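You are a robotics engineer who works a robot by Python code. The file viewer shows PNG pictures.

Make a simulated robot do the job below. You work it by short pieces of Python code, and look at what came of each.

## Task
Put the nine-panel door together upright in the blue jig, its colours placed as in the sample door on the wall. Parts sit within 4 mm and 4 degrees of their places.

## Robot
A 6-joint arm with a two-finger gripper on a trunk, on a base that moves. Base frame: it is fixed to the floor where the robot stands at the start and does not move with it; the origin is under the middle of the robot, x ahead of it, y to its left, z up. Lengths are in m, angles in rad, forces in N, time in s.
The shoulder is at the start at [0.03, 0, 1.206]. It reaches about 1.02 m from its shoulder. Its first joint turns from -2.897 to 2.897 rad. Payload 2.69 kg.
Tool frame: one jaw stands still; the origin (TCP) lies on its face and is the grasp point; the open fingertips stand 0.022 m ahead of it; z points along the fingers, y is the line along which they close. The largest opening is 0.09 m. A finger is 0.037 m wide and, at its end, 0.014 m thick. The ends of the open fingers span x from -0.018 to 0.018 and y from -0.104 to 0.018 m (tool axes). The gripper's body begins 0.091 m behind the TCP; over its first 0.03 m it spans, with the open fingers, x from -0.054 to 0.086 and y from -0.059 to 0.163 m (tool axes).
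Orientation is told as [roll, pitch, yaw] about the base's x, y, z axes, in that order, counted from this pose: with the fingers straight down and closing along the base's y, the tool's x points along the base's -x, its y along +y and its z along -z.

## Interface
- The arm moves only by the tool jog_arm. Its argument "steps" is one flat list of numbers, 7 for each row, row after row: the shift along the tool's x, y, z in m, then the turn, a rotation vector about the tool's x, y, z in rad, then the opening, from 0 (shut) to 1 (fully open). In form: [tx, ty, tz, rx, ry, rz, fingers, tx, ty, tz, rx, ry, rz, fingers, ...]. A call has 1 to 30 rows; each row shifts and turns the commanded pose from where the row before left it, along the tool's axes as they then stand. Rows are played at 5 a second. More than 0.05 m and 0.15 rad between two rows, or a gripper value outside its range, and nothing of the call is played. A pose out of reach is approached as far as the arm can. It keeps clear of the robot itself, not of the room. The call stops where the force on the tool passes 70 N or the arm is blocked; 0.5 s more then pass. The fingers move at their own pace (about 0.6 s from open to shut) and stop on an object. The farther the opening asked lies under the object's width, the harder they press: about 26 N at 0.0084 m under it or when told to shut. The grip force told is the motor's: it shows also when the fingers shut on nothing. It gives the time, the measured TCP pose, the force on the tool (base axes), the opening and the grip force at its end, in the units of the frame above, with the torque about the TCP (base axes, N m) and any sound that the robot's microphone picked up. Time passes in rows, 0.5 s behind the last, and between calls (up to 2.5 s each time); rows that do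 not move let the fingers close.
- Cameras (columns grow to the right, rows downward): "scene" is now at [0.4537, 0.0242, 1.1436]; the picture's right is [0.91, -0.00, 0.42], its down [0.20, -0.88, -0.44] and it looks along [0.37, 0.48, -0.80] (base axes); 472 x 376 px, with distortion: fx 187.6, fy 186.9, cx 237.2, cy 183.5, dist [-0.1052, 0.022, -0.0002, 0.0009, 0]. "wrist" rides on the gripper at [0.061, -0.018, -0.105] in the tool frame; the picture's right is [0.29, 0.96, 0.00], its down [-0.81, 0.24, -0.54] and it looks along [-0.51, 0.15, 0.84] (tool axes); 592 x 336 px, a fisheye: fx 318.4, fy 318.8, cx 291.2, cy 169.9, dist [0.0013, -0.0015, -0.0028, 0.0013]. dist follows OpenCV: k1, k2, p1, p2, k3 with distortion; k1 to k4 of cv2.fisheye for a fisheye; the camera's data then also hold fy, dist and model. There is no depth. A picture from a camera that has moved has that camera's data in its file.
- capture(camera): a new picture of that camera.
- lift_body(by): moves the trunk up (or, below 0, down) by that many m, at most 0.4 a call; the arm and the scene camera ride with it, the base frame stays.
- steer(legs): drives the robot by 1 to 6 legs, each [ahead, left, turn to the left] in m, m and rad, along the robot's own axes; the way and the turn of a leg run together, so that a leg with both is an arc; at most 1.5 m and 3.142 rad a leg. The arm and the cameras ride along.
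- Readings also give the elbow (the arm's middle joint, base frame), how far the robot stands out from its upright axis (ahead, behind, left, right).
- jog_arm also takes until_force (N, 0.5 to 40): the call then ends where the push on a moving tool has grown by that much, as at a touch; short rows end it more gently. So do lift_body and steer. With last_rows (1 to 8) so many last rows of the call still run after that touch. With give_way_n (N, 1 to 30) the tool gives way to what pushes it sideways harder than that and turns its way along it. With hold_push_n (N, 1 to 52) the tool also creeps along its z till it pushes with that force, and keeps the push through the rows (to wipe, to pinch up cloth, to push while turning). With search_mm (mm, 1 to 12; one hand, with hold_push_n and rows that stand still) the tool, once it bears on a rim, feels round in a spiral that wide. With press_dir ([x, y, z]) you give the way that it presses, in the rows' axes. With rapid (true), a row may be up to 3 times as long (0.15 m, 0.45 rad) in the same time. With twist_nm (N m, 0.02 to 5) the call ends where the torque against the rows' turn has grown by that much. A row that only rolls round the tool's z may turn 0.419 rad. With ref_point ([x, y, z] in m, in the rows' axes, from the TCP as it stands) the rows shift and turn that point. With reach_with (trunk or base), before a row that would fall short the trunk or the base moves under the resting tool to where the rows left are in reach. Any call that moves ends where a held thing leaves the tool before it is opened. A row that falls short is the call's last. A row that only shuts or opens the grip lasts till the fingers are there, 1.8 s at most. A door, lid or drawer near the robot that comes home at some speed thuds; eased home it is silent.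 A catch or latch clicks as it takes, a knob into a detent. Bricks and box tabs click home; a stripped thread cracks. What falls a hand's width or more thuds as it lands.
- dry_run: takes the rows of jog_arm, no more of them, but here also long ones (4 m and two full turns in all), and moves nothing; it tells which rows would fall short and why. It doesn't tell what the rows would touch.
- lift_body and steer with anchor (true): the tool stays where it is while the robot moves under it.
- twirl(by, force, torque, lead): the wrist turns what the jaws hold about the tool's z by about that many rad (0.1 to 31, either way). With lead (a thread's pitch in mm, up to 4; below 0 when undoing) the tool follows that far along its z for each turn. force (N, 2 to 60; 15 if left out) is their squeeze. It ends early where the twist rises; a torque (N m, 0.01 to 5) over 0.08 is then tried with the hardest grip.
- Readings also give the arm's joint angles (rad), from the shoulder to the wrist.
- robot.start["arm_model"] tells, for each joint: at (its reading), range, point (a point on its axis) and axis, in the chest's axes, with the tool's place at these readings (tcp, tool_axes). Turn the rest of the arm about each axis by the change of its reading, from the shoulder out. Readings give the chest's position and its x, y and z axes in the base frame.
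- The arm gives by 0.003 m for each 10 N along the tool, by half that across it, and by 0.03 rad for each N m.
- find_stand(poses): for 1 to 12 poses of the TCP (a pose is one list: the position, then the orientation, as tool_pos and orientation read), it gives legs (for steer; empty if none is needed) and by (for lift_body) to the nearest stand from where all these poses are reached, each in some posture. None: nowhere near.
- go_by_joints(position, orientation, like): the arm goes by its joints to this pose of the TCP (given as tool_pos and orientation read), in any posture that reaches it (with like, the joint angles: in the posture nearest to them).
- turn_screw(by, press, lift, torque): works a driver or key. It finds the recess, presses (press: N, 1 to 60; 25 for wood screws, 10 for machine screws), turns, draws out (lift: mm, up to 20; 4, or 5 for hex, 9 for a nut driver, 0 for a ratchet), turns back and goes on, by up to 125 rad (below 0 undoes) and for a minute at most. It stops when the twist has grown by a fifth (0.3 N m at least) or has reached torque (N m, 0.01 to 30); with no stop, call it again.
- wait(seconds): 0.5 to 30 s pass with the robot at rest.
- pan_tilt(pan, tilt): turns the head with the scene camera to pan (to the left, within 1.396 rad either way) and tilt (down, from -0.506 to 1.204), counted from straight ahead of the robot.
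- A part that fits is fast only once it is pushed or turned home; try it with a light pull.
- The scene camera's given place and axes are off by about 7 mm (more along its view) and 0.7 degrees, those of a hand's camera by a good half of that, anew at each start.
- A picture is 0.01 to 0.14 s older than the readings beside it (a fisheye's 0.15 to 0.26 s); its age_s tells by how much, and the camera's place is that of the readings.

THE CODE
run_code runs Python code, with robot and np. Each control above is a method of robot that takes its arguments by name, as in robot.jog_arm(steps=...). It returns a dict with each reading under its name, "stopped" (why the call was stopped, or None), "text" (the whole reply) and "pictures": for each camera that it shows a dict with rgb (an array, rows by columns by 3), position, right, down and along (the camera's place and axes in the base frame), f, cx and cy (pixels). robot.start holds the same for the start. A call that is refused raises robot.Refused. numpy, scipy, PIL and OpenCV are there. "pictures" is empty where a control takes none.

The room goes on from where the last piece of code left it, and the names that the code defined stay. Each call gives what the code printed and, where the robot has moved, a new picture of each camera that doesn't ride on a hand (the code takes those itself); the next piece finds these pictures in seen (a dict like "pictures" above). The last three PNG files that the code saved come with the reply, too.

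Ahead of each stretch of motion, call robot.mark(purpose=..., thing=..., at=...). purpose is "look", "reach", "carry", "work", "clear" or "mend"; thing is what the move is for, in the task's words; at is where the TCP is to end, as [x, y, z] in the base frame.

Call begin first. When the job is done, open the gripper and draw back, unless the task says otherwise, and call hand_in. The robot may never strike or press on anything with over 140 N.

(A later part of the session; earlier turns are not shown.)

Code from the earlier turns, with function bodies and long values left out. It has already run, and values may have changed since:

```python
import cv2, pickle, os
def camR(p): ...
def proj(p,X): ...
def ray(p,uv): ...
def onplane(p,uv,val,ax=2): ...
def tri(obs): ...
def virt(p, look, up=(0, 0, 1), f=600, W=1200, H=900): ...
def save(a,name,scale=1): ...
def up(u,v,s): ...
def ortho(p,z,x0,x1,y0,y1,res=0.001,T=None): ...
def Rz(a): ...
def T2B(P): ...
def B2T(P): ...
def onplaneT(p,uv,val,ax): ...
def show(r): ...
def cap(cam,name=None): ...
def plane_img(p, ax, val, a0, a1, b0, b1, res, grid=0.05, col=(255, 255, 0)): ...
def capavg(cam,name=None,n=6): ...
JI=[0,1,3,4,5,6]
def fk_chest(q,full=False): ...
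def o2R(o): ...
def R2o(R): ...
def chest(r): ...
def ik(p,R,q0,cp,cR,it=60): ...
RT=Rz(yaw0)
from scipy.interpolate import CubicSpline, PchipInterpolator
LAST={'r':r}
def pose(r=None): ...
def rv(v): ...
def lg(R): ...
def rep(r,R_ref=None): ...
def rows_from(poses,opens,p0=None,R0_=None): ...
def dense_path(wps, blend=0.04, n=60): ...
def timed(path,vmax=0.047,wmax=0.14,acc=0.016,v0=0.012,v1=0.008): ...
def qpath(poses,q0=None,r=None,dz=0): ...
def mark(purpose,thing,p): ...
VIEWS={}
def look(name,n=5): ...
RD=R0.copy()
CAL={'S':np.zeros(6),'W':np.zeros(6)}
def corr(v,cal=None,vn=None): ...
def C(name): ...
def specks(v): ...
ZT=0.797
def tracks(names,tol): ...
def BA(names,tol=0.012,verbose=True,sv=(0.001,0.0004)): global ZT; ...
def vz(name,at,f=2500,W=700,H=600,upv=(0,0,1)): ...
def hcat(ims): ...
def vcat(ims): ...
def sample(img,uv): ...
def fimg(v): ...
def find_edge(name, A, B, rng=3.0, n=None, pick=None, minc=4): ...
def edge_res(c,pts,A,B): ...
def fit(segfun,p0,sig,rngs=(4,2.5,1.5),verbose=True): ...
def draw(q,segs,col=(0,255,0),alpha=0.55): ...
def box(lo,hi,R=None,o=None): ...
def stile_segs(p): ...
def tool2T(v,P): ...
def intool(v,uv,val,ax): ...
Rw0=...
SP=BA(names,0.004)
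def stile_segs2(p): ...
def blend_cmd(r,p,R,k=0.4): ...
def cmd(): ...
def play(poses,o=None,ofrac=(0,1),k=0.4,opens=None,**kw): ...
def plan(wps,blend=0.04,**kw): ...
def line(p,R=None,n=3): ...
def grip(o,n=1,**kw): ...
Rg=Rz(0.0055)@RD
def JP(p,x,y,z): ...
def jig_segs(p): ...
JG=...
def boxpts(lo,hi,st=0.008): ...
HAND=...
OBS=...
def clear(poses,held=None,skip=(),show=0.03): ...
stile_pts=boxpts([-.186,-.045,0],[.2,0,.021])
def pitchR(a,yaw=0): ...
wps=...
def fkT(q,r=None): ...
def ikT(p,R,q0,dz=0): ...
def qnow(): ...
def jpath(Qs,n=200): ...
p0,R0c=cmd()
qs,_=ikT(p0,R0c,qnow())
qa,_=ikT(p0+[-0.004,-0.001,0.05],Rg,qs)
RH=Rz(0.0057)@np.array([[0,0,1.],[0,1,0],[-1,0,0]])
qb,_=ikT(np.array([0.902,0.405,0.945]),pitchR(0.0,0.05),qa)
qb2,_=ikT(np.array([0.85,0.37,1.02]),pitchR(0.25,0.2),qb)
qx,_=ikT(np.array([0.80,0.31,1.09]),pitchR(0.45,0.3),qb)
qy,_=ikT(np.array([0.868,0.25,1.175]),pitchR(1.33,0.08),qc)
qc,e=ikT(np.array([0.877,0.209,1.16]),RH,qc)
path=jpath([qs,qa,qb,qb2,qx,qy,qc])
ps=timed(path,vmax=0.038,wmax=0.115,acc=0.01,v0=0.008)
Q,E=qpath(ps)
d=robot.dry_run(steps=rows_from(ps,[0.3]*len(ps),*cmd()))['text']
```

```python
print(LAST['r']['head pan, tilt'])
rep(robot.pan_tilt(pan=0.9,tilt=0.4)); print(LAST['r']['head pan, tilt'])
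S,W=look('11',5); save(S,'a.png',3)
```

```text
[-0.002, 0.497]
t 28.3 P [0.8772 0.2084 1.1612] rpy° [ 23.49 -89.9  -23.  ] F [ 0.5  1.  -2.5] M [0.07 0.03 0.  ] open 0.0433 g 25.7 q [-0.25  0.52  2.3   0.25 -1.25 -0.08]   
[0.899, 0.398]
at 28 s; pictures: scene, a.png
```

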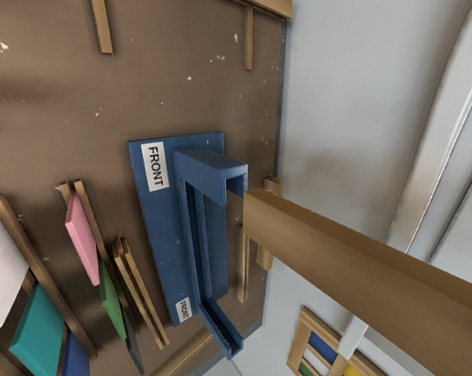

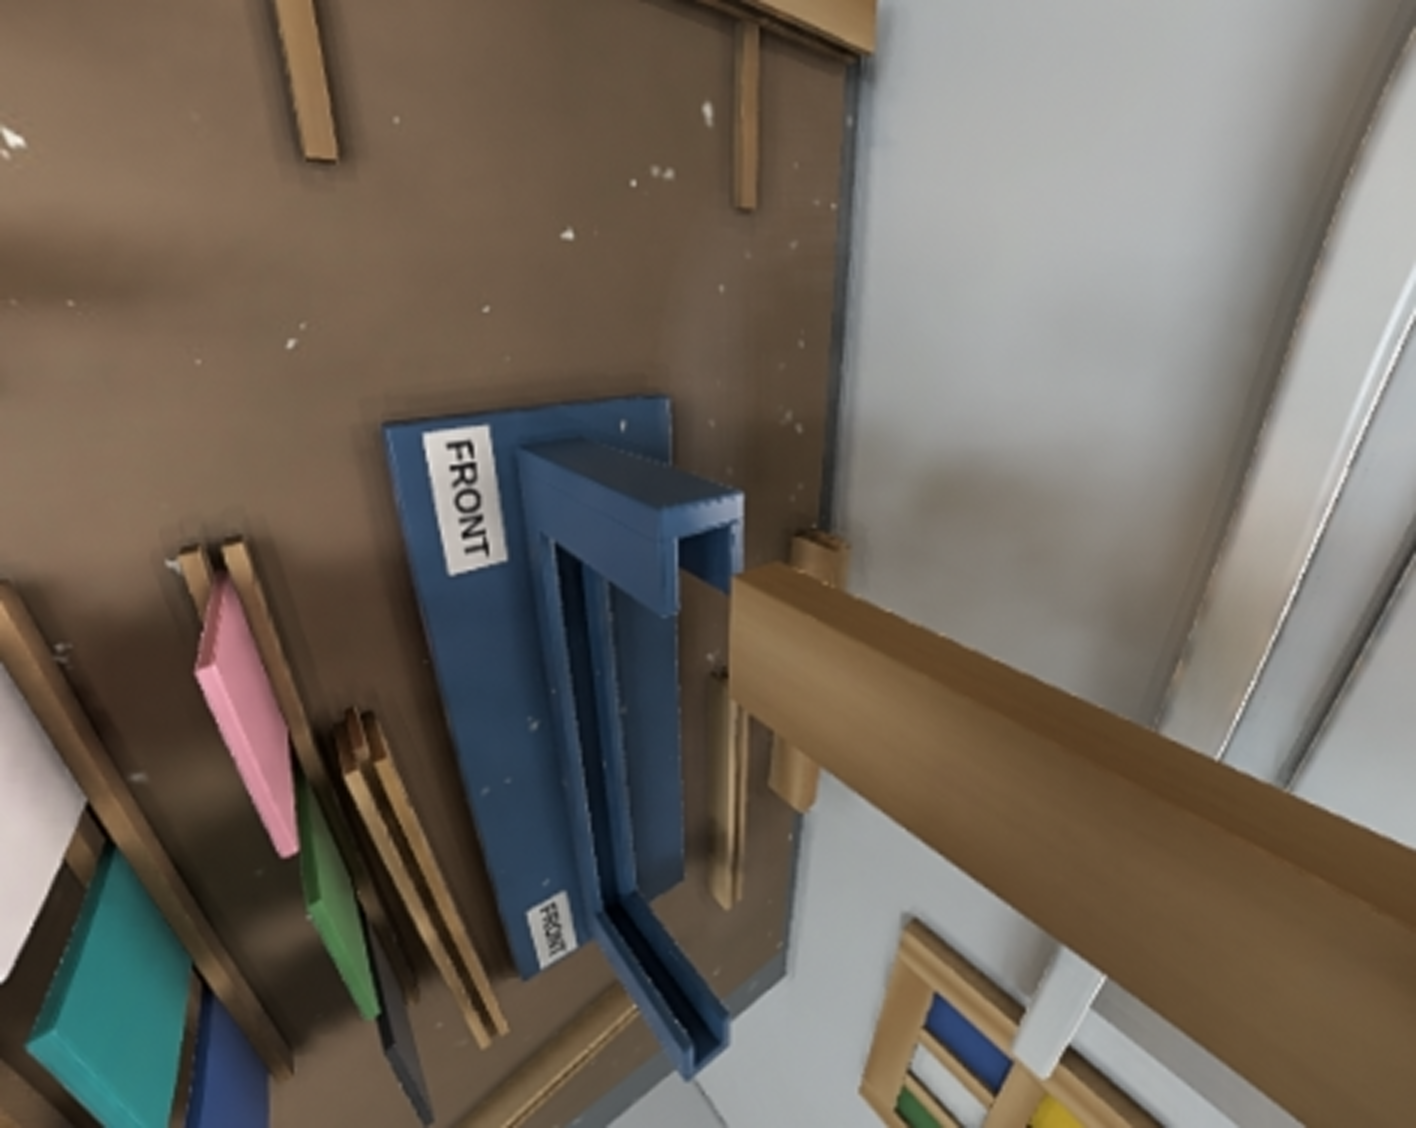

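```python
for n in ['S7','S8','S9','S10','S11','W7','W8','W9','W10','W11']:
    v=VIEWS[n]; Rw=v['tR'].T@RT.T@camR(v).T
    if n in('S7','W7'): Rw0=Rw
    print(n,((B2T(v['position'])-v['tp'])@v['tR']).round(4),np.degrees(lg(Rw@Rw0.T)).round(2))
c=C('S11'); uv=proj(c,T2B(np.c_[SP,np.full(len(SP),ZT)]))
im=cv2.resize(c['rgb'],None,fx=3,fy=3,interpolation=cv2.INTER_CUBIC)
for u in uv:
    if abs(u).max()<2000: cv2.circle(im,tuple(np.round((u+.5)*3-.5).astype(int)),7,(0,255,0),1)
save(im[:700,:1000],'a.png')
save(hcat([cv2.resize(VIEWS[n]['rgb'][150:376,100:372],None,fx=2.5,fy=2.5) for n in('S7','S10')]),'b.png')
```

```text
S7 [ 0.0003  0.0653 -0.0647] [0. 0. 0.]
S8 [-0.0005  0.0643 -0.0652] [ 0.06  0.04 -0.03]
S9 [ 0.0001  0.066  -0.0657] [ 0.06 -0.01  0.04]
S10 [ 0.0005  0.0653 -0.0652] [0.07 0.05 0.11]
S11 [ 0.0792  0.0751 -0.1012] [-5.25 51.66  2.6 ]
W7 [ 0.0615 -0.0184 -0.1053] [0. 0. 0.]
W8 [ 0.061  -0.0197 -0.1062] [0.03 0.1  0.13]
W9 [ 0.0602 -0.0175 -0.1067] [0.   0.06 0.06]
W10 [ 0.0615 -0.0175 -0.1064] [0.04 0.16 0.32]
W11 [ 0.0616 -0.0176 -0.1064] [-0.02  0.12  0.3 ]
at 28 s; pictures: a.png, b.png
```

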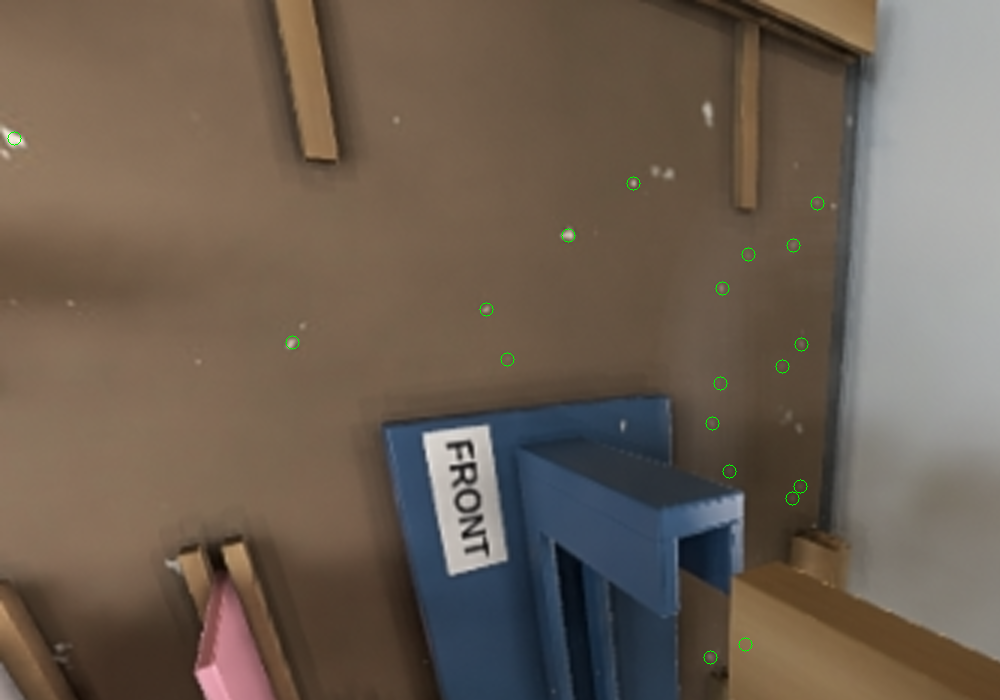

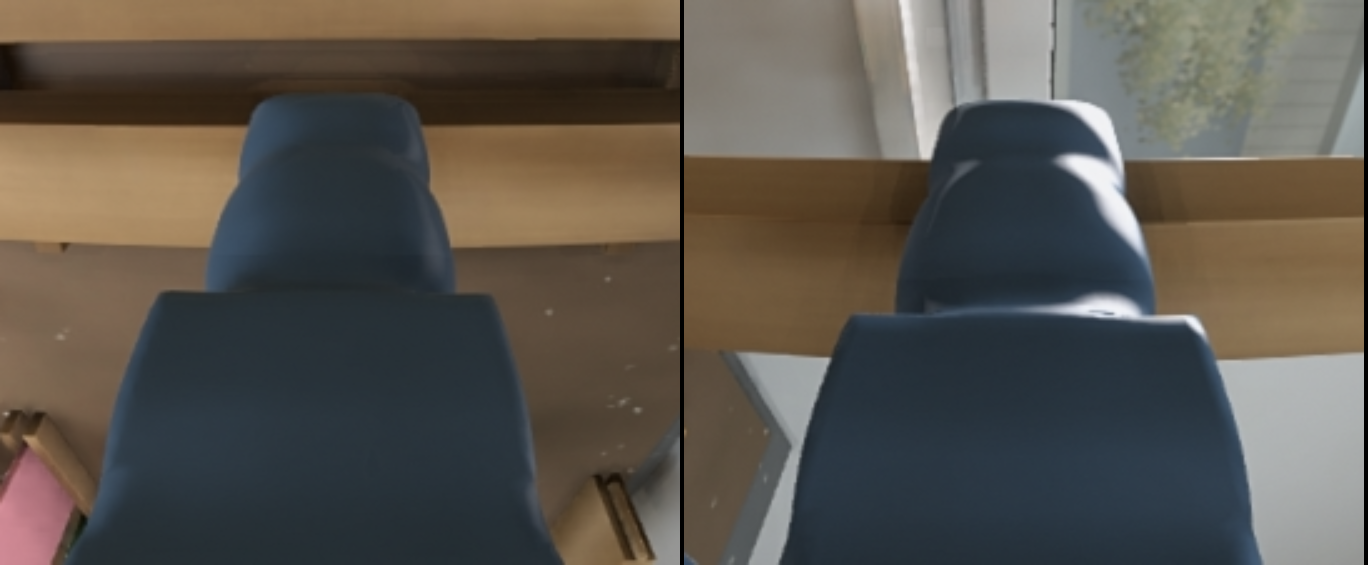

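```python
names=['S3','S4','W4','S5','W5','S6','W6','S7','W7','S11']
SP=BA(names,0.004,sv=(0.0015,0.0005))
def post_segs(p,side,views,outer=True):
    J=lambda x,y,z:JP(p,x,side*y,z); h=p['h']; w=p['wo']; zt=p['zt']; o=[]
    o.append((J(-w+.003,h+p['t'],zt),J(w-.003,h+p['t'],zt),views))
    o.append((J(w,h+p['t'],0.85),J(w,h+p['t'],zt-.005),views))
    o.append((J(-w,h+p['t'],0.82),J(-w,h+p['t'],zt-.005),views))
    o.append((J(w,h-.01,zt),J(w,h+.008,zt),views))
    o.append((J(-.008,h,zt),J(.008,h,zt),views))
    o.append((J(-p['wi'],h-.025,zt),J(-p['wi'],h-.003,zt),views))
    o.append((J(-w,h-p['d'],0.85),J(-w,h-p['d'],zt-.005),views))
    return o
def js2(p): return jig_segs(p)[:9]+post_segs(p,1,['S11'])
JG2=fit(js2,dict(x0=0.8884,y0=0.0365,a=0.0057,h=0.177,wo=0.018,t=0.0105,zt=0.936,b=0.08,zb=0.801,hb=0.2035,wi=0.012,d=0.03),0.003,rngs=(2,1.5),verbose=2)
def held_segs(v,views,xs,ends=()):
    def f(p):
        R=v['tR']@rv([p['rx'],p['ry'],p['rz']]); o=v['tp']+v['tR']@np.array([0,p['y'],p['z']])
        P=lambda x,y,z:o+R@np.array([x,y,z]); out=[]; w=p['w']; t=p['t']
        for (a,b),vs in xs:
            out+= [(P(a,0,t),P(b,0,t),[n for n in vs if n[0]=='S']),(P(a,0,0),P(b,0,0),vs),(P(a,-w,0),P(b,-w,0),vs)]
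        out+=[(P(p['x'],-.003,0),P(p['x'],-w+.012,0),ends),(P(p['x'],0,.002),P(p['x'],0,t-.002),ends)]
        return out
    return f
v=VIEWS['S11']
p0=dict(x=0.199,y=0,z=0.0,rx=0,ry=0,rz=0,w=0.0446,t=0.021); sg=dict(x=.003,y=.003,z=.003,rx=.03,ry=.02,rz=.02,w=.0001,t=.002)
fS=held_segs(v,None,[((0.06,0.12),['S11']),((0.12,0.195),['S11'])],['S11'])
HS=fit(fS,p0,sg,rngs=(6,4,2),verbose=2)
fW=held_segs(v,None,[((0.03,0.07),['W11']),((-0.15,-0.04),['W11'])],[])
HW=fit(fW,p0,sg,rngs=(8,4,2),verbose=2)
f10=held_segs(VIEWS['S10'],None,[((0.04,0.11),['S10']),((-0.11,-0.04),['S10'])],[])
H10=fit(f10,p0,sg,rngs=(6,4,2),verbose=2)
save(hcat([draw(vz('S11',[0.888,0.2,0.95],f=1400,W=700,H=800),js2(JG2)[9:]+fS(HS)),draw(vz('W11',[0.888,0.19,1.17],f=500,W=700,H=800),fW(HW))]),'a.png')
print('foot centre',v['tp']+v['tR']@(np.array([0,HS['y'],HS['z']])+rv([HS['rx'],HS['ry'],HS['rz']])@np.array([HS['x'],0,HS['t']/2])),'post',JP(JG2,0,JG2['h'],JG2['zt']))
```

```text
S [ 3.6 -8.6 -0.4  1.1  1.   3.4] [1.1 1.2 1.1 1.  1.3 0.8]
W [-1.4  3.2  1.3  0.9 -1.9  2.8] [1.5 1.3 1.4 1.4 1.  0.8]
ZT 0.7887464169722377 0.0008960146138594548 37
S3 12 med px 0.06 [-0.2 -1.2  0.1  0.1 -0.   0.1]
S4 5 med px 0.05 [-0.  -0.1 -0.2 -0.  -0.   0.1]
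W4 18 med px 0.09 [-0.4 -0.8  1.3  0.1 -0.3 -0.1]
S5 8 med px 0.11 [ 0.2  0.5 -0.5 -0.   0.  -0.1]
W5 11 med px 0.04 [ 0.6 -0.7 -2.4  0.2  0.   0.1]
S6 20 med px 0.06 [ 0.3 -0.2 -0.5 -0.1  0.   0. ]
W6 16 med px 0.08 [-0.4  0.9  2.5 -0.2  0.5 -0.4]
S7 6 med px 0.04 [-0.4  0.7  0.  -0.  -0.1  0. ]
W7 10 med px 0.07 [ 0.4  0.8 -1.3 -0.1 -0.3  0.3]
S11 12 med px 0.06 [ 0.3 -0.4 -0.1  0.1  0.  -0.1]
x0=0.8878(0.3)  y0=0.0370(0.2)  a=0.0051(1.3)  h=0.1768(0.2)  wo=0.0180(0.1)  t=0.0110(0.2)  zt=0.9358(0.3)  b=0.0800(3.0)  zb=0.8010(3.0)  hb=0.2035(3.0)  wi=0.0107(0.4)  d=0.0278(0.4)
0W6:0.2/4 | 0S3:-0.5/1 | 1W6:-0.3/6 | 1S6:1.3/5 | 2W6:0.2/5 | 3S6:0.1/1 | 3S3:0.1/1 | 4S3:-0.2/1 | 5S5:-0.0/2 | 5W5:0.1/1 | 5S4:-0.3/1 | 5W4:0.1/1 | 6S5:0.1/2 | 6W5:0.4/1 | 6S4:0.7/1 | 7S5:-0.2/6 | 7W5:0.1/6 | 7S4:-0.2/2 | 7W4:0.1/3 | 8S5:-0.3/1 | 8W5:0.0/1 | 8S4:0.0/1 | 8W4:0.1/1 | 9S11:0.1/2 | 10S11:-0.0/2 | 11S11:-0.1/4 | 12S11:0.1/1 | 13S11:0.1/1 | 14S11:0.0/1 | 15S11:0.0/3
x=0.1992(1.6)  y=0.0008(1.1)  z=0.0005(1.4)  rx=0.0210(10.9)  ry=-0.0012(7.6)  rz=-0.0001(5.8)  w=0.0446(0.1)  t=0.0188(0.6)
0S11:-0.0/12 | 1S11:0.0/10 | 2S11:-0.0/12 | 3S11:0.0/8 | 4S11:0.1/8 | 5S11:0.1/7 | 6S11:-0.0/2 | 7S11:-0.0/1
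x=0.1990(3.0)  y=0.0012(0.1)  z=0.0009(0.8)  rx=-0.0030(29.0)  ry=-0.0006(3.0)  rz=0.0033(0.7)  w=0.0446(0.1)  t=0.0210(2.0)
1W11:-0.0/9 | 2W11:0.0/5 | 4W11:0.1/8 | 5W11:0.1/11
x=0.1990(3.0)  y=0.0001(1.6)  z=0.0001(1.6)  rx=0.0267(15.5)  ry=-0.0009(3.0)  rz=0.0014(3.1)  w=0.0446(0.1)  t=0.0190(0.9)
0S10:0.1/10 | 1S10:0.0/10 | 2S10:-0.0/9 | 3S10:-0.0/11 | 4S10:0.1/12 | 5S10:-0.0/10
foot centre [0.887  0.2092 0.962 ] post [0.8869 0.2138 0.9358]
at 28 s; pictures: a.png
```

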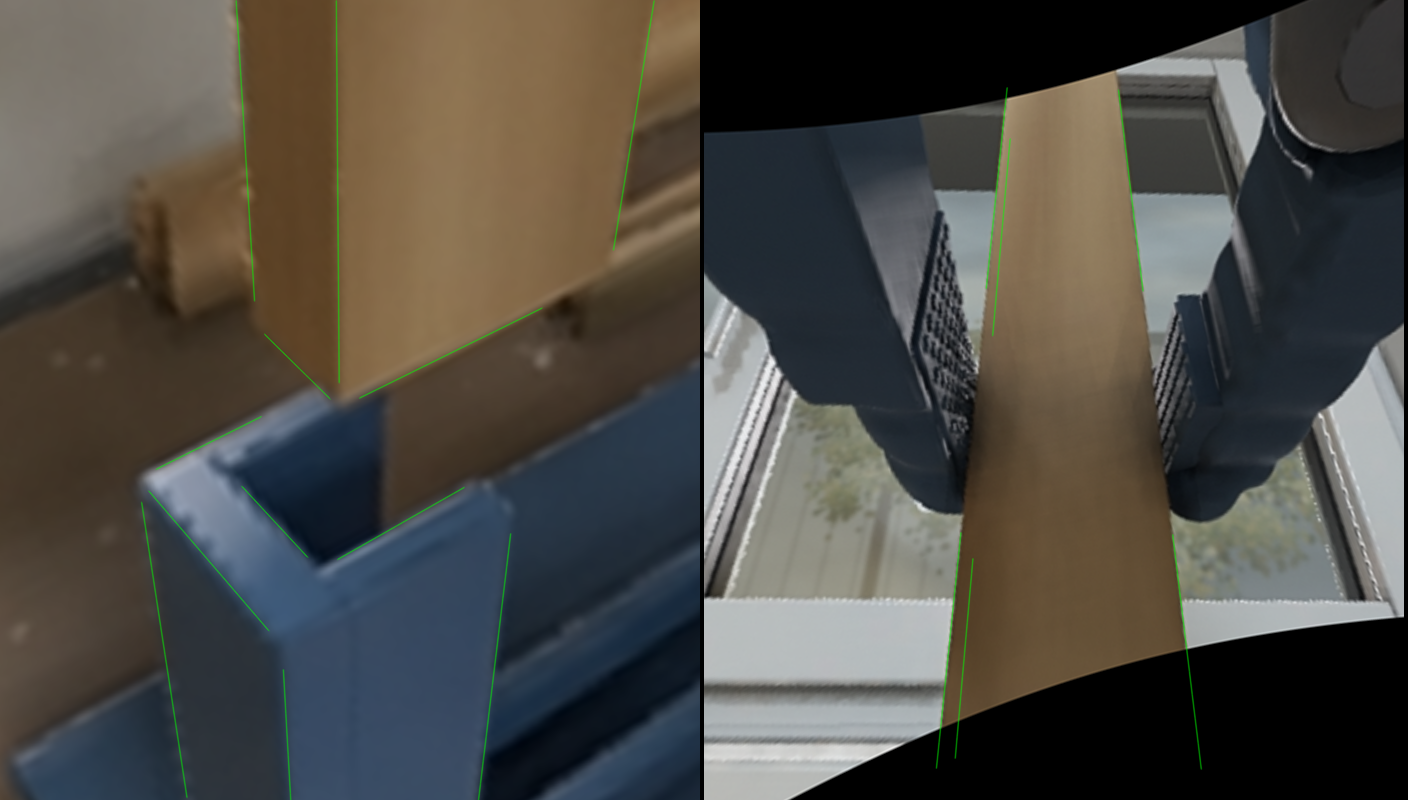

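```python
pm,Rm=pose(); pc,Rc=cmd()
d=np.array([0,0.0022,0])
ps=line(pc+d+[0,0,-0.02],n=2); 
ps+=[(pc+d+[0,0,-z],Rc) for z in np.linspace(0.03,0.168,12)]
r=play(ps,until_force=5)
S,W=look('12',5); save(S,'a.png',3)
```

```text
t 35.4 P [0.8775 0.211  1.0054] rpy° [ 165.18  -89.84 -164.52] F [-1.   0.7 -1.6] M [ 0.04 -0.11  0.07] open 0.0433 g 25.4 q [-0.25  0.93  2.2   0.24 -1.57 -0.  ] err° [ 0.03 -0.17  0.25] stopped in row 14: the force on the tool changed by as much as was asked; the commanded pose now lies on the row's line, as far along as the tool got ["stopped in row 14: the force on the tool changed by as much as was asked; the commanded pose now lies on the row's line, as far along as the tool got"]
   dP mm [ 0.5  0.1 12.9]
at 35 s; pictures: scene, a.png
```

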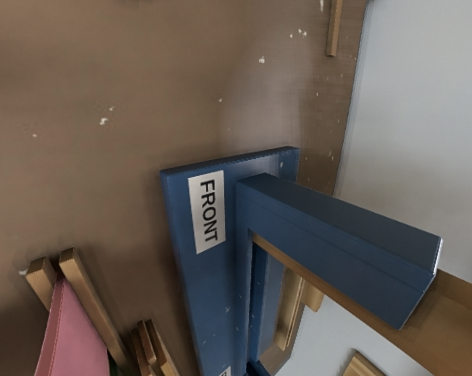

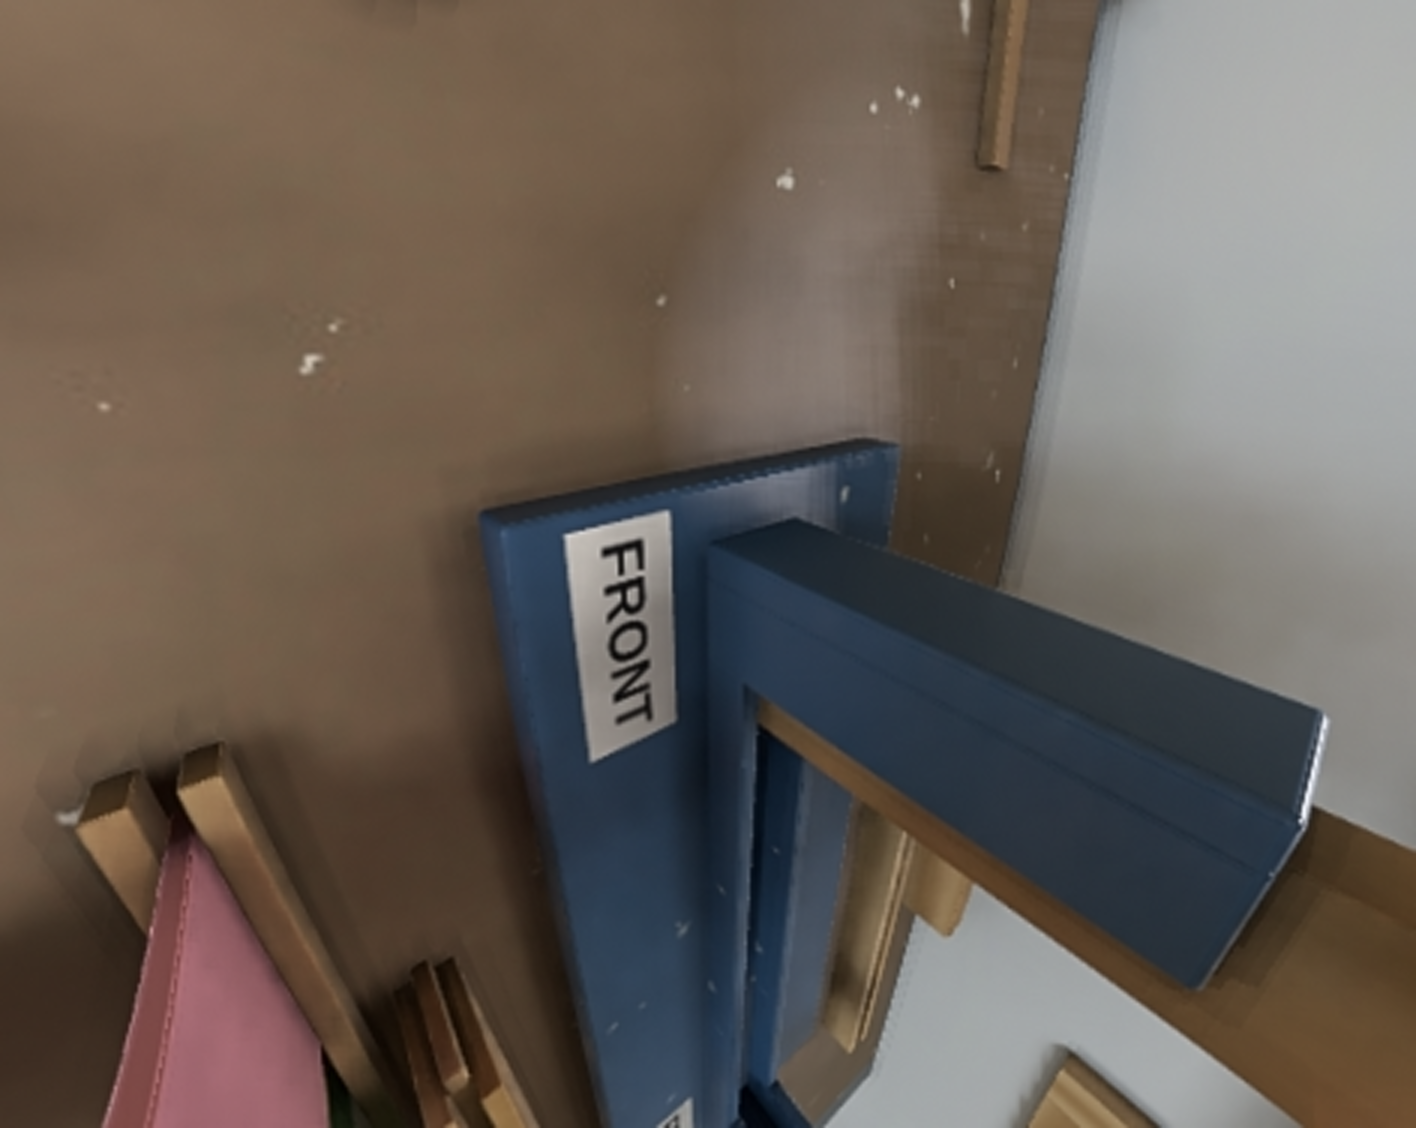

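```python
names+=['S12']
SP=BA(names,0.004,verbose=False,sv=(0.0015,0.0005)); print(CAL,ZT)
for a,b,c_ in [((566,535),(423,433),(489,28)),((669,511),(489,425),(473,89)),((677,721),(507,561),(330,59))]:
    X,e=tri([(C('S12'),up(*a,3)),(C('S11'),up(*b,3)),(C('W6'),up(*c_,2))]); print(B2T(X),e)
def lab_segs(p):
    P=lambda sx,sy:JP(JG2,p['x']+sx*p['a'],p['y']+sy*p['b'],p['z']); V=['S11','S12','W6']
    return [(P(-1,-.8),P(-1,.8),V),(P(1,-.8),P(1,.8),V),(P(-.8,1),P(.8,1),V),(P(-.8,-1),P(.8,-1),V)]
LB=fit(lab_segs,dict(x=-0.048,y=0.16,a=0.016,b=0.035,z=0.802),0.005,rngs=(6,3,2),verbose=2)
v=VIEWS['S12']; fS=held_segs(v,None,[((0.06,0.19),['S12'])],['S12'])
save(draw(vz('S12',[0.888,0.17,0.82],f=1800,W=900,H=800),fS(dict(HS,rx=0))+lab_segs(LB)+[(JP(JG2,.011,.1,LB['z']),JP(JG2,.011,.14,LB['z']))]),'a.png')
```

```text
{'S': array([ 0.0038, -0.0082, -0.0004,  0.0009,  0.0011,  0.0033]), 'W': array([-0.0014,  0.003 ,  0.0012,  0.001 , -0.0018,  0.0027])} 0.7889401760078513
[0.8263 0.2374 0.8088] [array([ 0.4, -0.5]), array([ 0. , -0.2]), array([-0.6, -0.6])]
[0.8561 0.2372 0.8076] [array([ 0.4, -0.6]), array([-0.3, -0.2]), array([-0.7, -0.2])]
[0.8566 0.167  0.8074] [array([-0.2,  0.2]), array([ 0.2, -0.3]), array([-0.2, -0.2])]
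x=-0.0455(0.1)  y=0.1650(0.2)  a=0.0152(0.1)  b=0.0352(0.1)  z=0.8070(0.3)
0S11:0.0/3 | 0S12:0.0/6 | 0W6:-0.1/3 | 1S11:0.1/3 | 1S12:0.0/5 | 1W6:-0.0/5 | 2S11:-0.2/1 | 2S12:0.0/2 | 2W6:0.0/2 | 3S11:-0.1/1 | 3S12:-0.0/2 | 3W6:0.1/1
at 35 s; pictures: a.png
```

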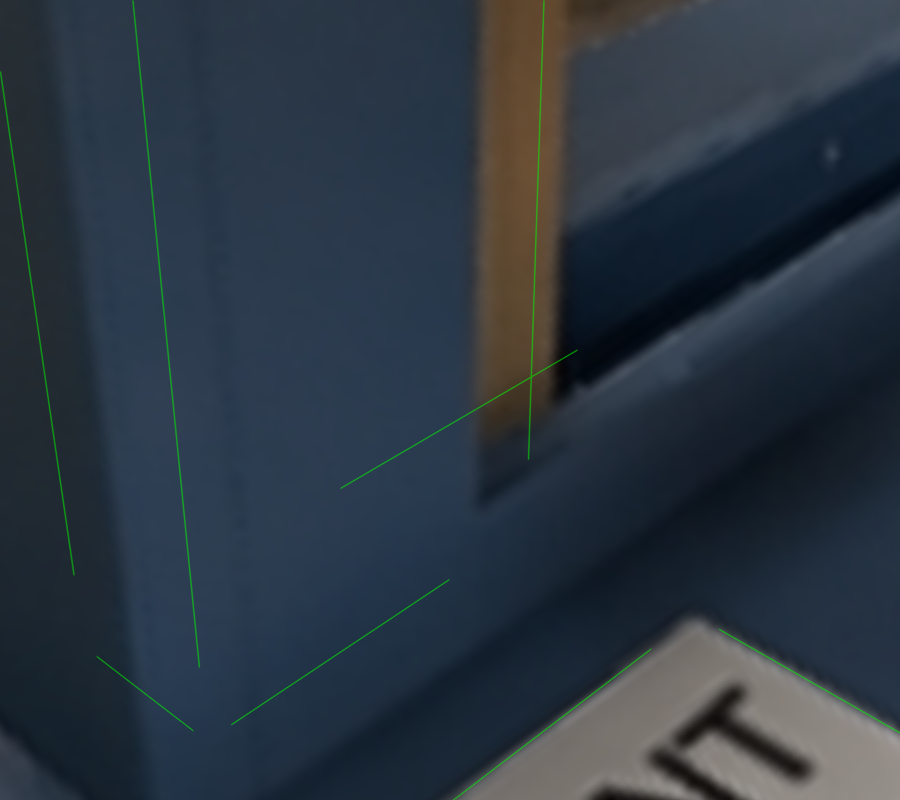

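```python
def st_segs(p):
    Y=lambda z:p['y']+p['r']*(z-0.806); X=p['x']; w=0.0446
    return [([X,Y(.83)-w,.83],[X,Y(.87)-w,.87],['S12']),([X,Y(.87)-w,.87],[X,Y(.95)-w,.95],['S12']),([X,Y(.94),.94],[X,Y(.95),.95],['S12']),([X+.019,Y(.94),.94],[X+.019,Y(.955),.955],['S12'])]+[(a,b,['S12']) for a,b,_ in [post_segs(JG2,1,[])[i] for i in (0,1,2,6)]]
P=fit(st_segs,dict(y=0.21,r=0,x=0.8775),dict(y=.005,r=.02,x=.0007),rngs=(4,2),verbose=2)
save(hcat([draw(vz('S12',[0.888,0.19,0.88],f=700,W=700,H=900),st_segs(P)),vz('S12',[0.885,0.21,0.94],f=1500,W=700,H=900)]),'a.png')
```

```text
y=0.2108(0.8)  r=0.0055(3.7)  x=0.8769(0.5)
0S12:-0.0/4 | 1S12:0.1/12 | 2S12:-0.2/2 | 3S12:0.0/3 | 4S12:0.7/3 | 5S12:0.4/12 | 6S12:-0.2/10 | 7S12:-0.0/12
at 35 s; pictures: a.png
```

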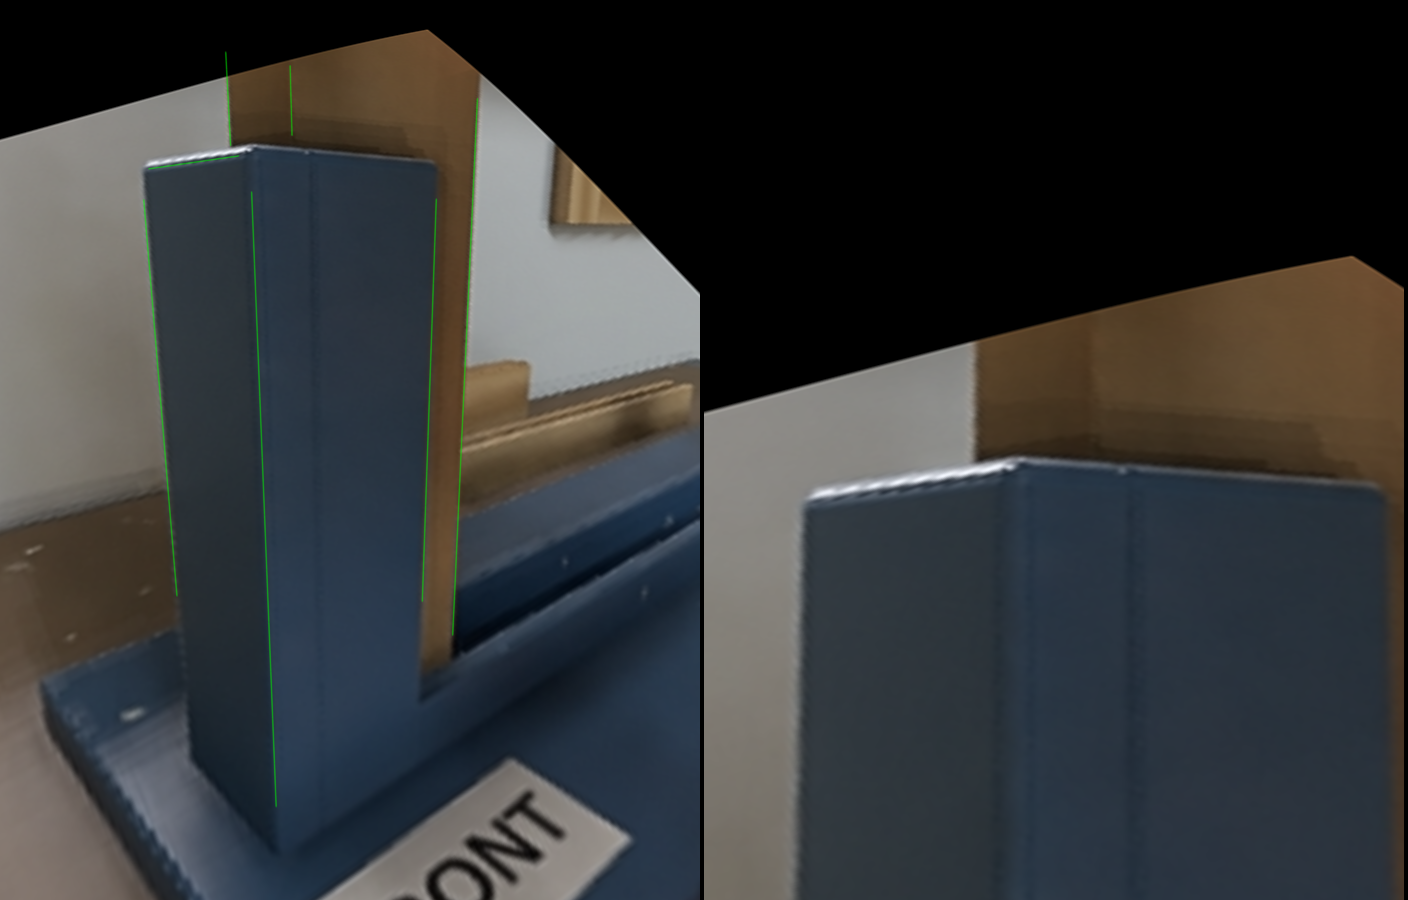

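```python
pc,Rc=cmd()
ps=line(pc+[0,0.002,0.0004],rv([0.004,0,0])@Rc,n=2)
ps+=[(ps[-1][0]+[0,0.001*i,0],ps[-1][1]) for i in range(1,5)]
r=play(ps,until_force=3.5)
S,W=look('13',5)
def st_segs(p,nm='S13'):
    Y=lambda z:p['y']+p['r']*(z-0.806); X=p['x']; w=0.0446
    return [([X,Y(.83)-w,.83],[X,Y(.87)-w,.87],[nm]),([X,Y(.87)-w,.87],[X,Y(.95)-w,.95],[nm]),([X,Y(.94),.94],[X,Y(.95),.95],[nm]),([X+.019,Y(.94),.94],[X+.019,Y(.955),.955],[nm])]+[(a,b,[nm]) for a,b,_ in [post_segs(JG2,1,[])[i] for i in (0,1,2,6)]]
P=fit(st_segs,dict(y=0.213,r=0,x=0.877),dict(y=.005,r=.02,x=.0003),rngs=(4,2),verbose=2)
```

```text
t 36.9 P [0.8754 0.213  1.0063] rpy° [ 135.82  -89.99 -135.33] F [ 0.5 -0.2 -2.8] M [-0.06 -0.1   0.01] open 0.0433 g 26.0 q [-0.26  0.93  2.2   0.25 -1.56 -0.  ] err° [-0.26  0.15 -0.17] stopped in row 5: the force on the tool changed by as much as was asked; the commanded pose now lies on the row's line, as far along as the tool got ["stopped in row 5: the force on the tool changed by as much as was asked; the commanded pose now lies on the row's line, as far along as the tool got"]
   dP mm [-2.1 -4.   0.5]
y=0.2121(0.5)  r=0.0080(3.1)  x=0.8769(0.3)
0S13:-0.0/4 | 1S13:0.2/11 | 2S13:-0.4/2 | 3S13:0.1/3 | 4S13:0.8/3 | 5S13:0.6/12 | 6S13:0.0/10 | 7S13:0.1/12
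at 37 s; pictures: scene
```

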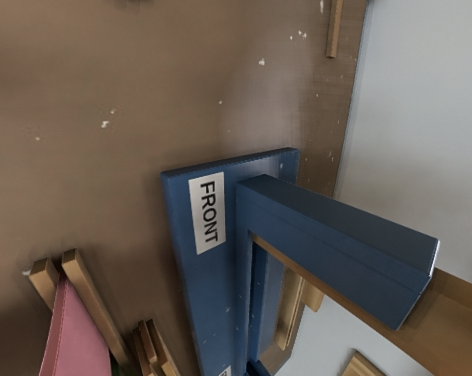

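```python
save(hcat([plane_img(C('S4'),0,1.131,0.92,1.2,-0.63,-0.23,0.0005,0.02),plane_img(C('S2'),0,1.131,0.92,1.34,-0.63,-0.23,0.0005,0.02)]),'a.png')
save(vcat([hcat([vz('S5',[0.77,0.09,0.83],f=2200,W=480,H=450),vz('S11',[0.77,0.09,0.82],f=3200,W=480,H=450),vz('S12',[0.77,0.09,0.82],f=1800,W=480,H=450)]),
 hcat([vz('S5',[0.785,-0.165,0.83],f=2800,W=480,H=450),vz('W5',[0.785,-0.165,0.83],f=3000,W=480,H=450),vz('S6',[1.09,0.11,0.82],f=3000,W=480,H=450)])]),'b.png')
```

```text
at 37 s; pictures: a.png, b.png
```

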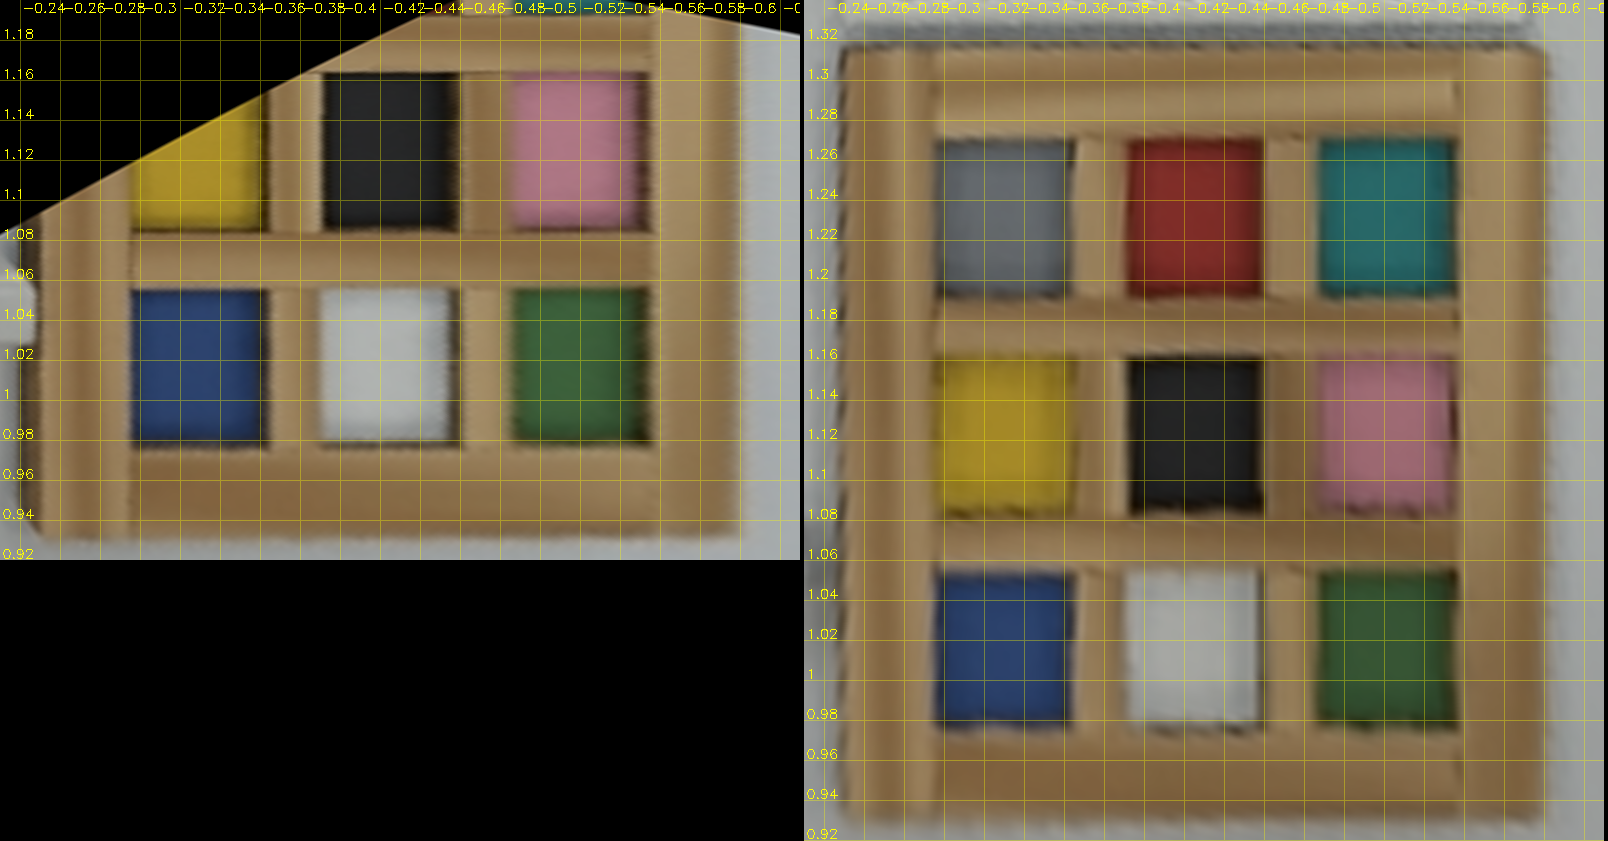

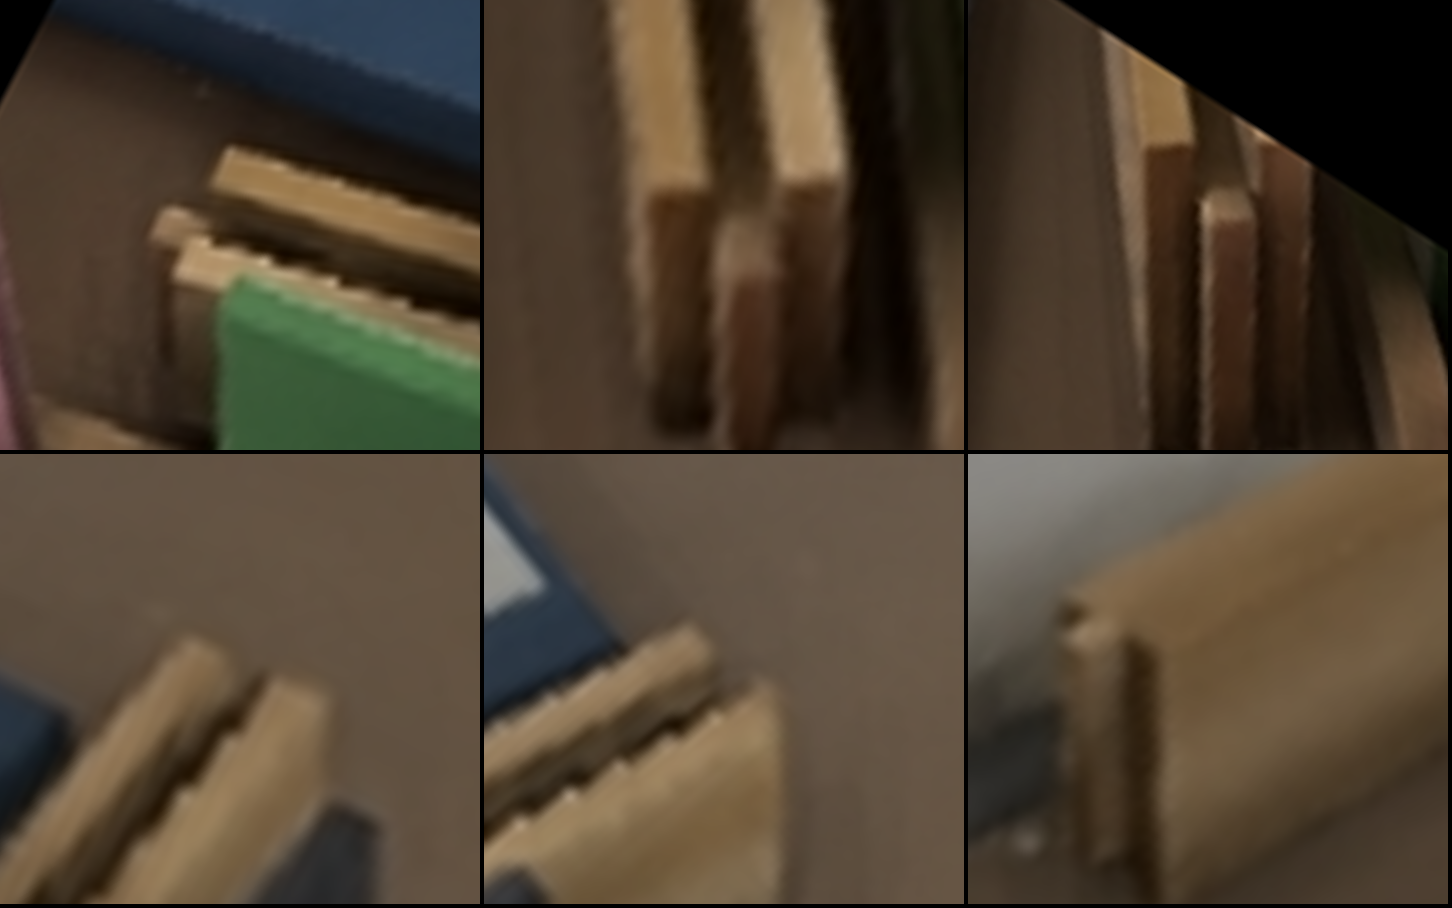

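```python
OBS['stileL']=([.877,.168,.8],[.898,.2138,1.192])
OBS['head_dummy']=([5,5,5],[5.1,5.1,5.1])
def set_head(pan):
    HAND['head']=boxpts([-.045,.04,-.03],[.045,.15,.114],0.012)@rv([0,pan,0]).T+[0,0,-.164]
RH2=RH@Rz(np.pi)
pB=np.array([0.908,0.4895,0.8185]); qB,e=ikT(pB,Rg,np.array([-.5,1.3,0,.8,0,1,.5])); print(qB[JI],e)
pR=np.array([0.879,-0.136,1.16])
for seed in ([.5,.6,0,2.2,-.6,-1.3,3.0],[.5,.6,0,2.2,-.6,-1.3,-3.0],[.5,.6,0,2.2,2.5,1.3,0],[.5,.6,0,2.2,-2.5,1.3,0]):
    q,e=ikT(pR,RH2,np.array(seed)); q2,e2=ikT(pR+[0,0,-.155],RH2,q); print(q[JI].round(2),round(e,5),q2[JI].round(2),round(e2,5))
```

```text
[-0.5247  1.3978  0.6721  0.0006  1.0702  0.5199] 2.5179594848217976e-06
[ 0.57  0.61  2.1  -0.62 -1.21  3.  ] 0.11748 [ 0.57  0.97  2.   -0.58 -1.43  3.  ] 0.06978
[ 0.57  0.61  2.1  -0.62 -1.21 -2.89] 0.0 [ 0.57  0.97  2.   -0.58 -1.43 -3.  ] 0.01396
[0.57 0.61 2.1  2.52 1.21 0.25] 0.0 [0.57 0.97 2.   2.56 1.43 0.09] 0.0
[ 0.57  0.56  2.35 -2.86  1.38  0.13] 0.33091 [ 0.57  0.92  2.26 -2.86  1.6  -0.02] 0.32802
at 37 s; pictures: none, as the robot has not moved
```

```python
set_head(0.9)
pc,Rc=cmd()
dR=rv([0.008,0,0]); piv=np.array([0.887,0.2135,0.936])
p1=piv+dR@(pc-piv)+[0,0.0004,-0.0008]; R1=dR@Rc
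mark('work','left stile',p1)
r=play(line(p1,R1,n=2)+[(p1,R1)],k=0)
S,W=look('14',5)
P=fit(lambda p:st_segs(p,'S14'),dict(y=0.213,r=0,x=0.877),dict(y=.005,r=.02,x=.0003),rngs=(4,2),verbose=2)
```

```text
t 37.5 P [0.8766 0.2119 1.006 ] rpy° [-168.48  -89.93  169.2 ] F [ 0.6 -1.8  0. ] M [-0.27 -0.08  0.06] open 0.0433 g 25.8 q [-0.26  0.93  2.2   0.25 -1.56 -0.  ] err° [-0.48 -0.06  0.23]  
   dP mm [ 1.3 -0.9  0.5]
y=0.2122(0.5)  r=0.0083(3.0)  x=0.8769(0.3)
0S14:-0.0/4 | 1S14:0.2/12 | 2S14:-0.3/3 | 3S14:0.2/3 | 4S14:0.8/3 | 5S14:0.5/12 | 6S14:-0.0/11 | 7S14:0.0/12
at 38 s; pictures: scene
```

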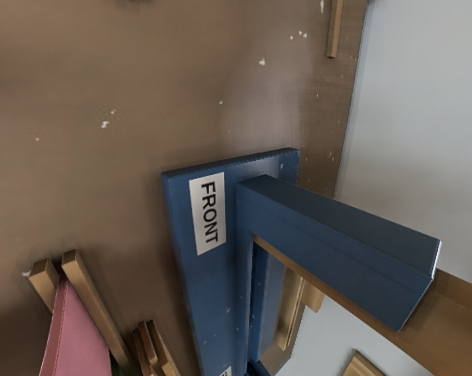

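```python
pc,Rc=cmd()
qs,_=ikT(pc,Rc,qnow())
q1,_=ikT(pc+[-0.012,0.004,0.002],RH,qs)
q2,_=ikT(pc+[-0.055,0.012,0.02],RH,q1)
q3,_=ikT(np.array([0.815,0.30,1.05]),pitchR(1.15,0.15),q2)
qx,_=ikT(np.array([0.80,0.36,0.99]),pitchR(0.3,0.3),qa); qx[4]=0; qx[5]=0; qx[6]=0.38; print(fkT(qx)[0])
q5,_=ikT(np.array([0.895,0.48,0.915]),pitchR(0.1,0.02),qB)
q6,_=ikT(np.array([0.908,0.4925,0.858]),Rg,qB)
path=jpath([qs,q1,q2,q3,qx,q5,q6]); ps=timed(path,v0=0.008); Q,E=qpath(ps); print(len(ps),E.max(),np.abs(np.diff(Q,axis=0)).max(0)); print(np.c_[Q[:,JI],[p for p,_ in ps]].round(2)); clear(ps,show=0.04)
```

```text
[0.8681 0.4038 1.0325]
18 9.893001024879424e-06 [0.0411 0.1682 0.     0.2487 0.1123 0.2749 0.1593]
[[-0.28  0.93  2.23  0.27 -1.58  0.    0.86  0.22  1.01]
 [-0.31  0.9   2.31  0.31 -1.63  0.02  0.83  0.22  1.01]
 [-0.35  0.83  2.35  0.33 -1.62  0.02  0.82  0.24  1.04]
 [-0.39  0.69  2.35  0.33 -1.4  -0.03  0.83  0.27  1.07]
 [-0.41  0.6   2.34  0.33 -1.18 -0.06  0.83  0.28  1.07]
 [-0.42  0.55  2.34  0.32 -1.   -0.09  0.82  0.3   1.06]
 [-0.43  0.54  2.33  0.32 -0.85 -0.09  0.81  0.3   1.04]
 [-0.43  0.54  2.3   0.29 -0.69 -0.04  0.81  0.32  1.02]
 [-0.43  0.55  2.21  0.21 -0.51  0.07  0.81  0.34  1.01]
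 [-0.44  0.57  2.06  0.1  -0.29  0.22  0.84  0.38  1.02]
 [-0.44  0.6   1.87  0.01 -0.02  0.37  0.87  0.4   1.03]
 [-0.46  0.66  1.7  -0.02  0.22  0.44  0.88  0.42  1.03]
 [-0.49  0.75  1.54 -0.04  0.42  0.49  0.89  0.44  1.01]
 [-0.51  0.86  1.38 -0.05  0.61  0.52  0.89  0.46  0.98]
 [-0.53  1.    1.18 -0.06  0.8   0.55  0.89  0.47  0.94]
 [-0.54  1.17  0.93 -0.05  0.98  0.55  0.9   0.48  0.9 ]
 [-0.53  1.28  0.78 -0.02  1.07  0.53  0.91  0.49  0.87]
 [-0.53  1.33  0.71  0.    1.1   0.52  0.91  0.49  0.86]]
clear: fing/stileL 0mm@0, fing/stileB 18mm@17, head/munt2 21mm@1, body/pan3 35mm@0, body/munt2 38mm@1
at 38 s; pictures: none, as the robot has not moved
```

```python
q1,_=ikT(pc+[-0.012,0.004,0.006],RH,qs)
q2,_=ikT(pc+[-0.05,0.014,0.04],RH,q1)
q3,_=ikT(np.array([0.83,0.31,1.07]),pitchR(1.15,0.2),q2)
qx,_=ikT(np.array([0.80,0.36,0.99]),pitchR(0.3,0.3),qa); qx[4]=0; qx[5]=0; qx[6]=0.3
path=jpath([qs,q1,q2,q3,qx,q5,q6]); ps=timed(path,v0=0.006); Q,E=qpath(ps); print(len(ps),E.max()); clear(ps,show=0.04)
mark('clear','left stile',pc+[-0.05,0.014,0.04])
grip(0.7)
mark('reach','right stile',pB)
play(ps,o=0.68)
S,W=look('15',5); save(S,'a.png',2); save(W,'b.png',2)
```

```text
18 9.922746713725726e-06
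clear: fing/stileL 0mm@0, fing/stileB 18mm@17, head/munt2 32mm@1, body/pan3 36mm@0
t 38.1 P [0.8762 0.2137 1.0055] rpy° [ 77.69 -89.55 -77.15] F [-0.2  0.9 -1.5] M [ 0.01  0.02 -0.01] open 0.0632 g 0.1 q [-0.26  0.93  2.2   0.25 -1.56  0.  ] err° [-0.03  0.11  0.06]  ['mean force: [0.37, -1.14, -0.05]']
   dP mm [0.8 0.9 0. ]
t 42.2 P [0.9077 0.4949 0.8583] rpy° [0.   0.29 0.55] F [0.7 0.6 0.4] M [0.01 0.01 0.04] open 0.0625 g 0.0 q [-0.53  1.32  0.72  0.    1.1   0.52] err° [-0.    0.29  0.23]  
   dP mm [-0.3  2.4  0.3]
at 42 s; pictures: scene, a.png, b.png
```

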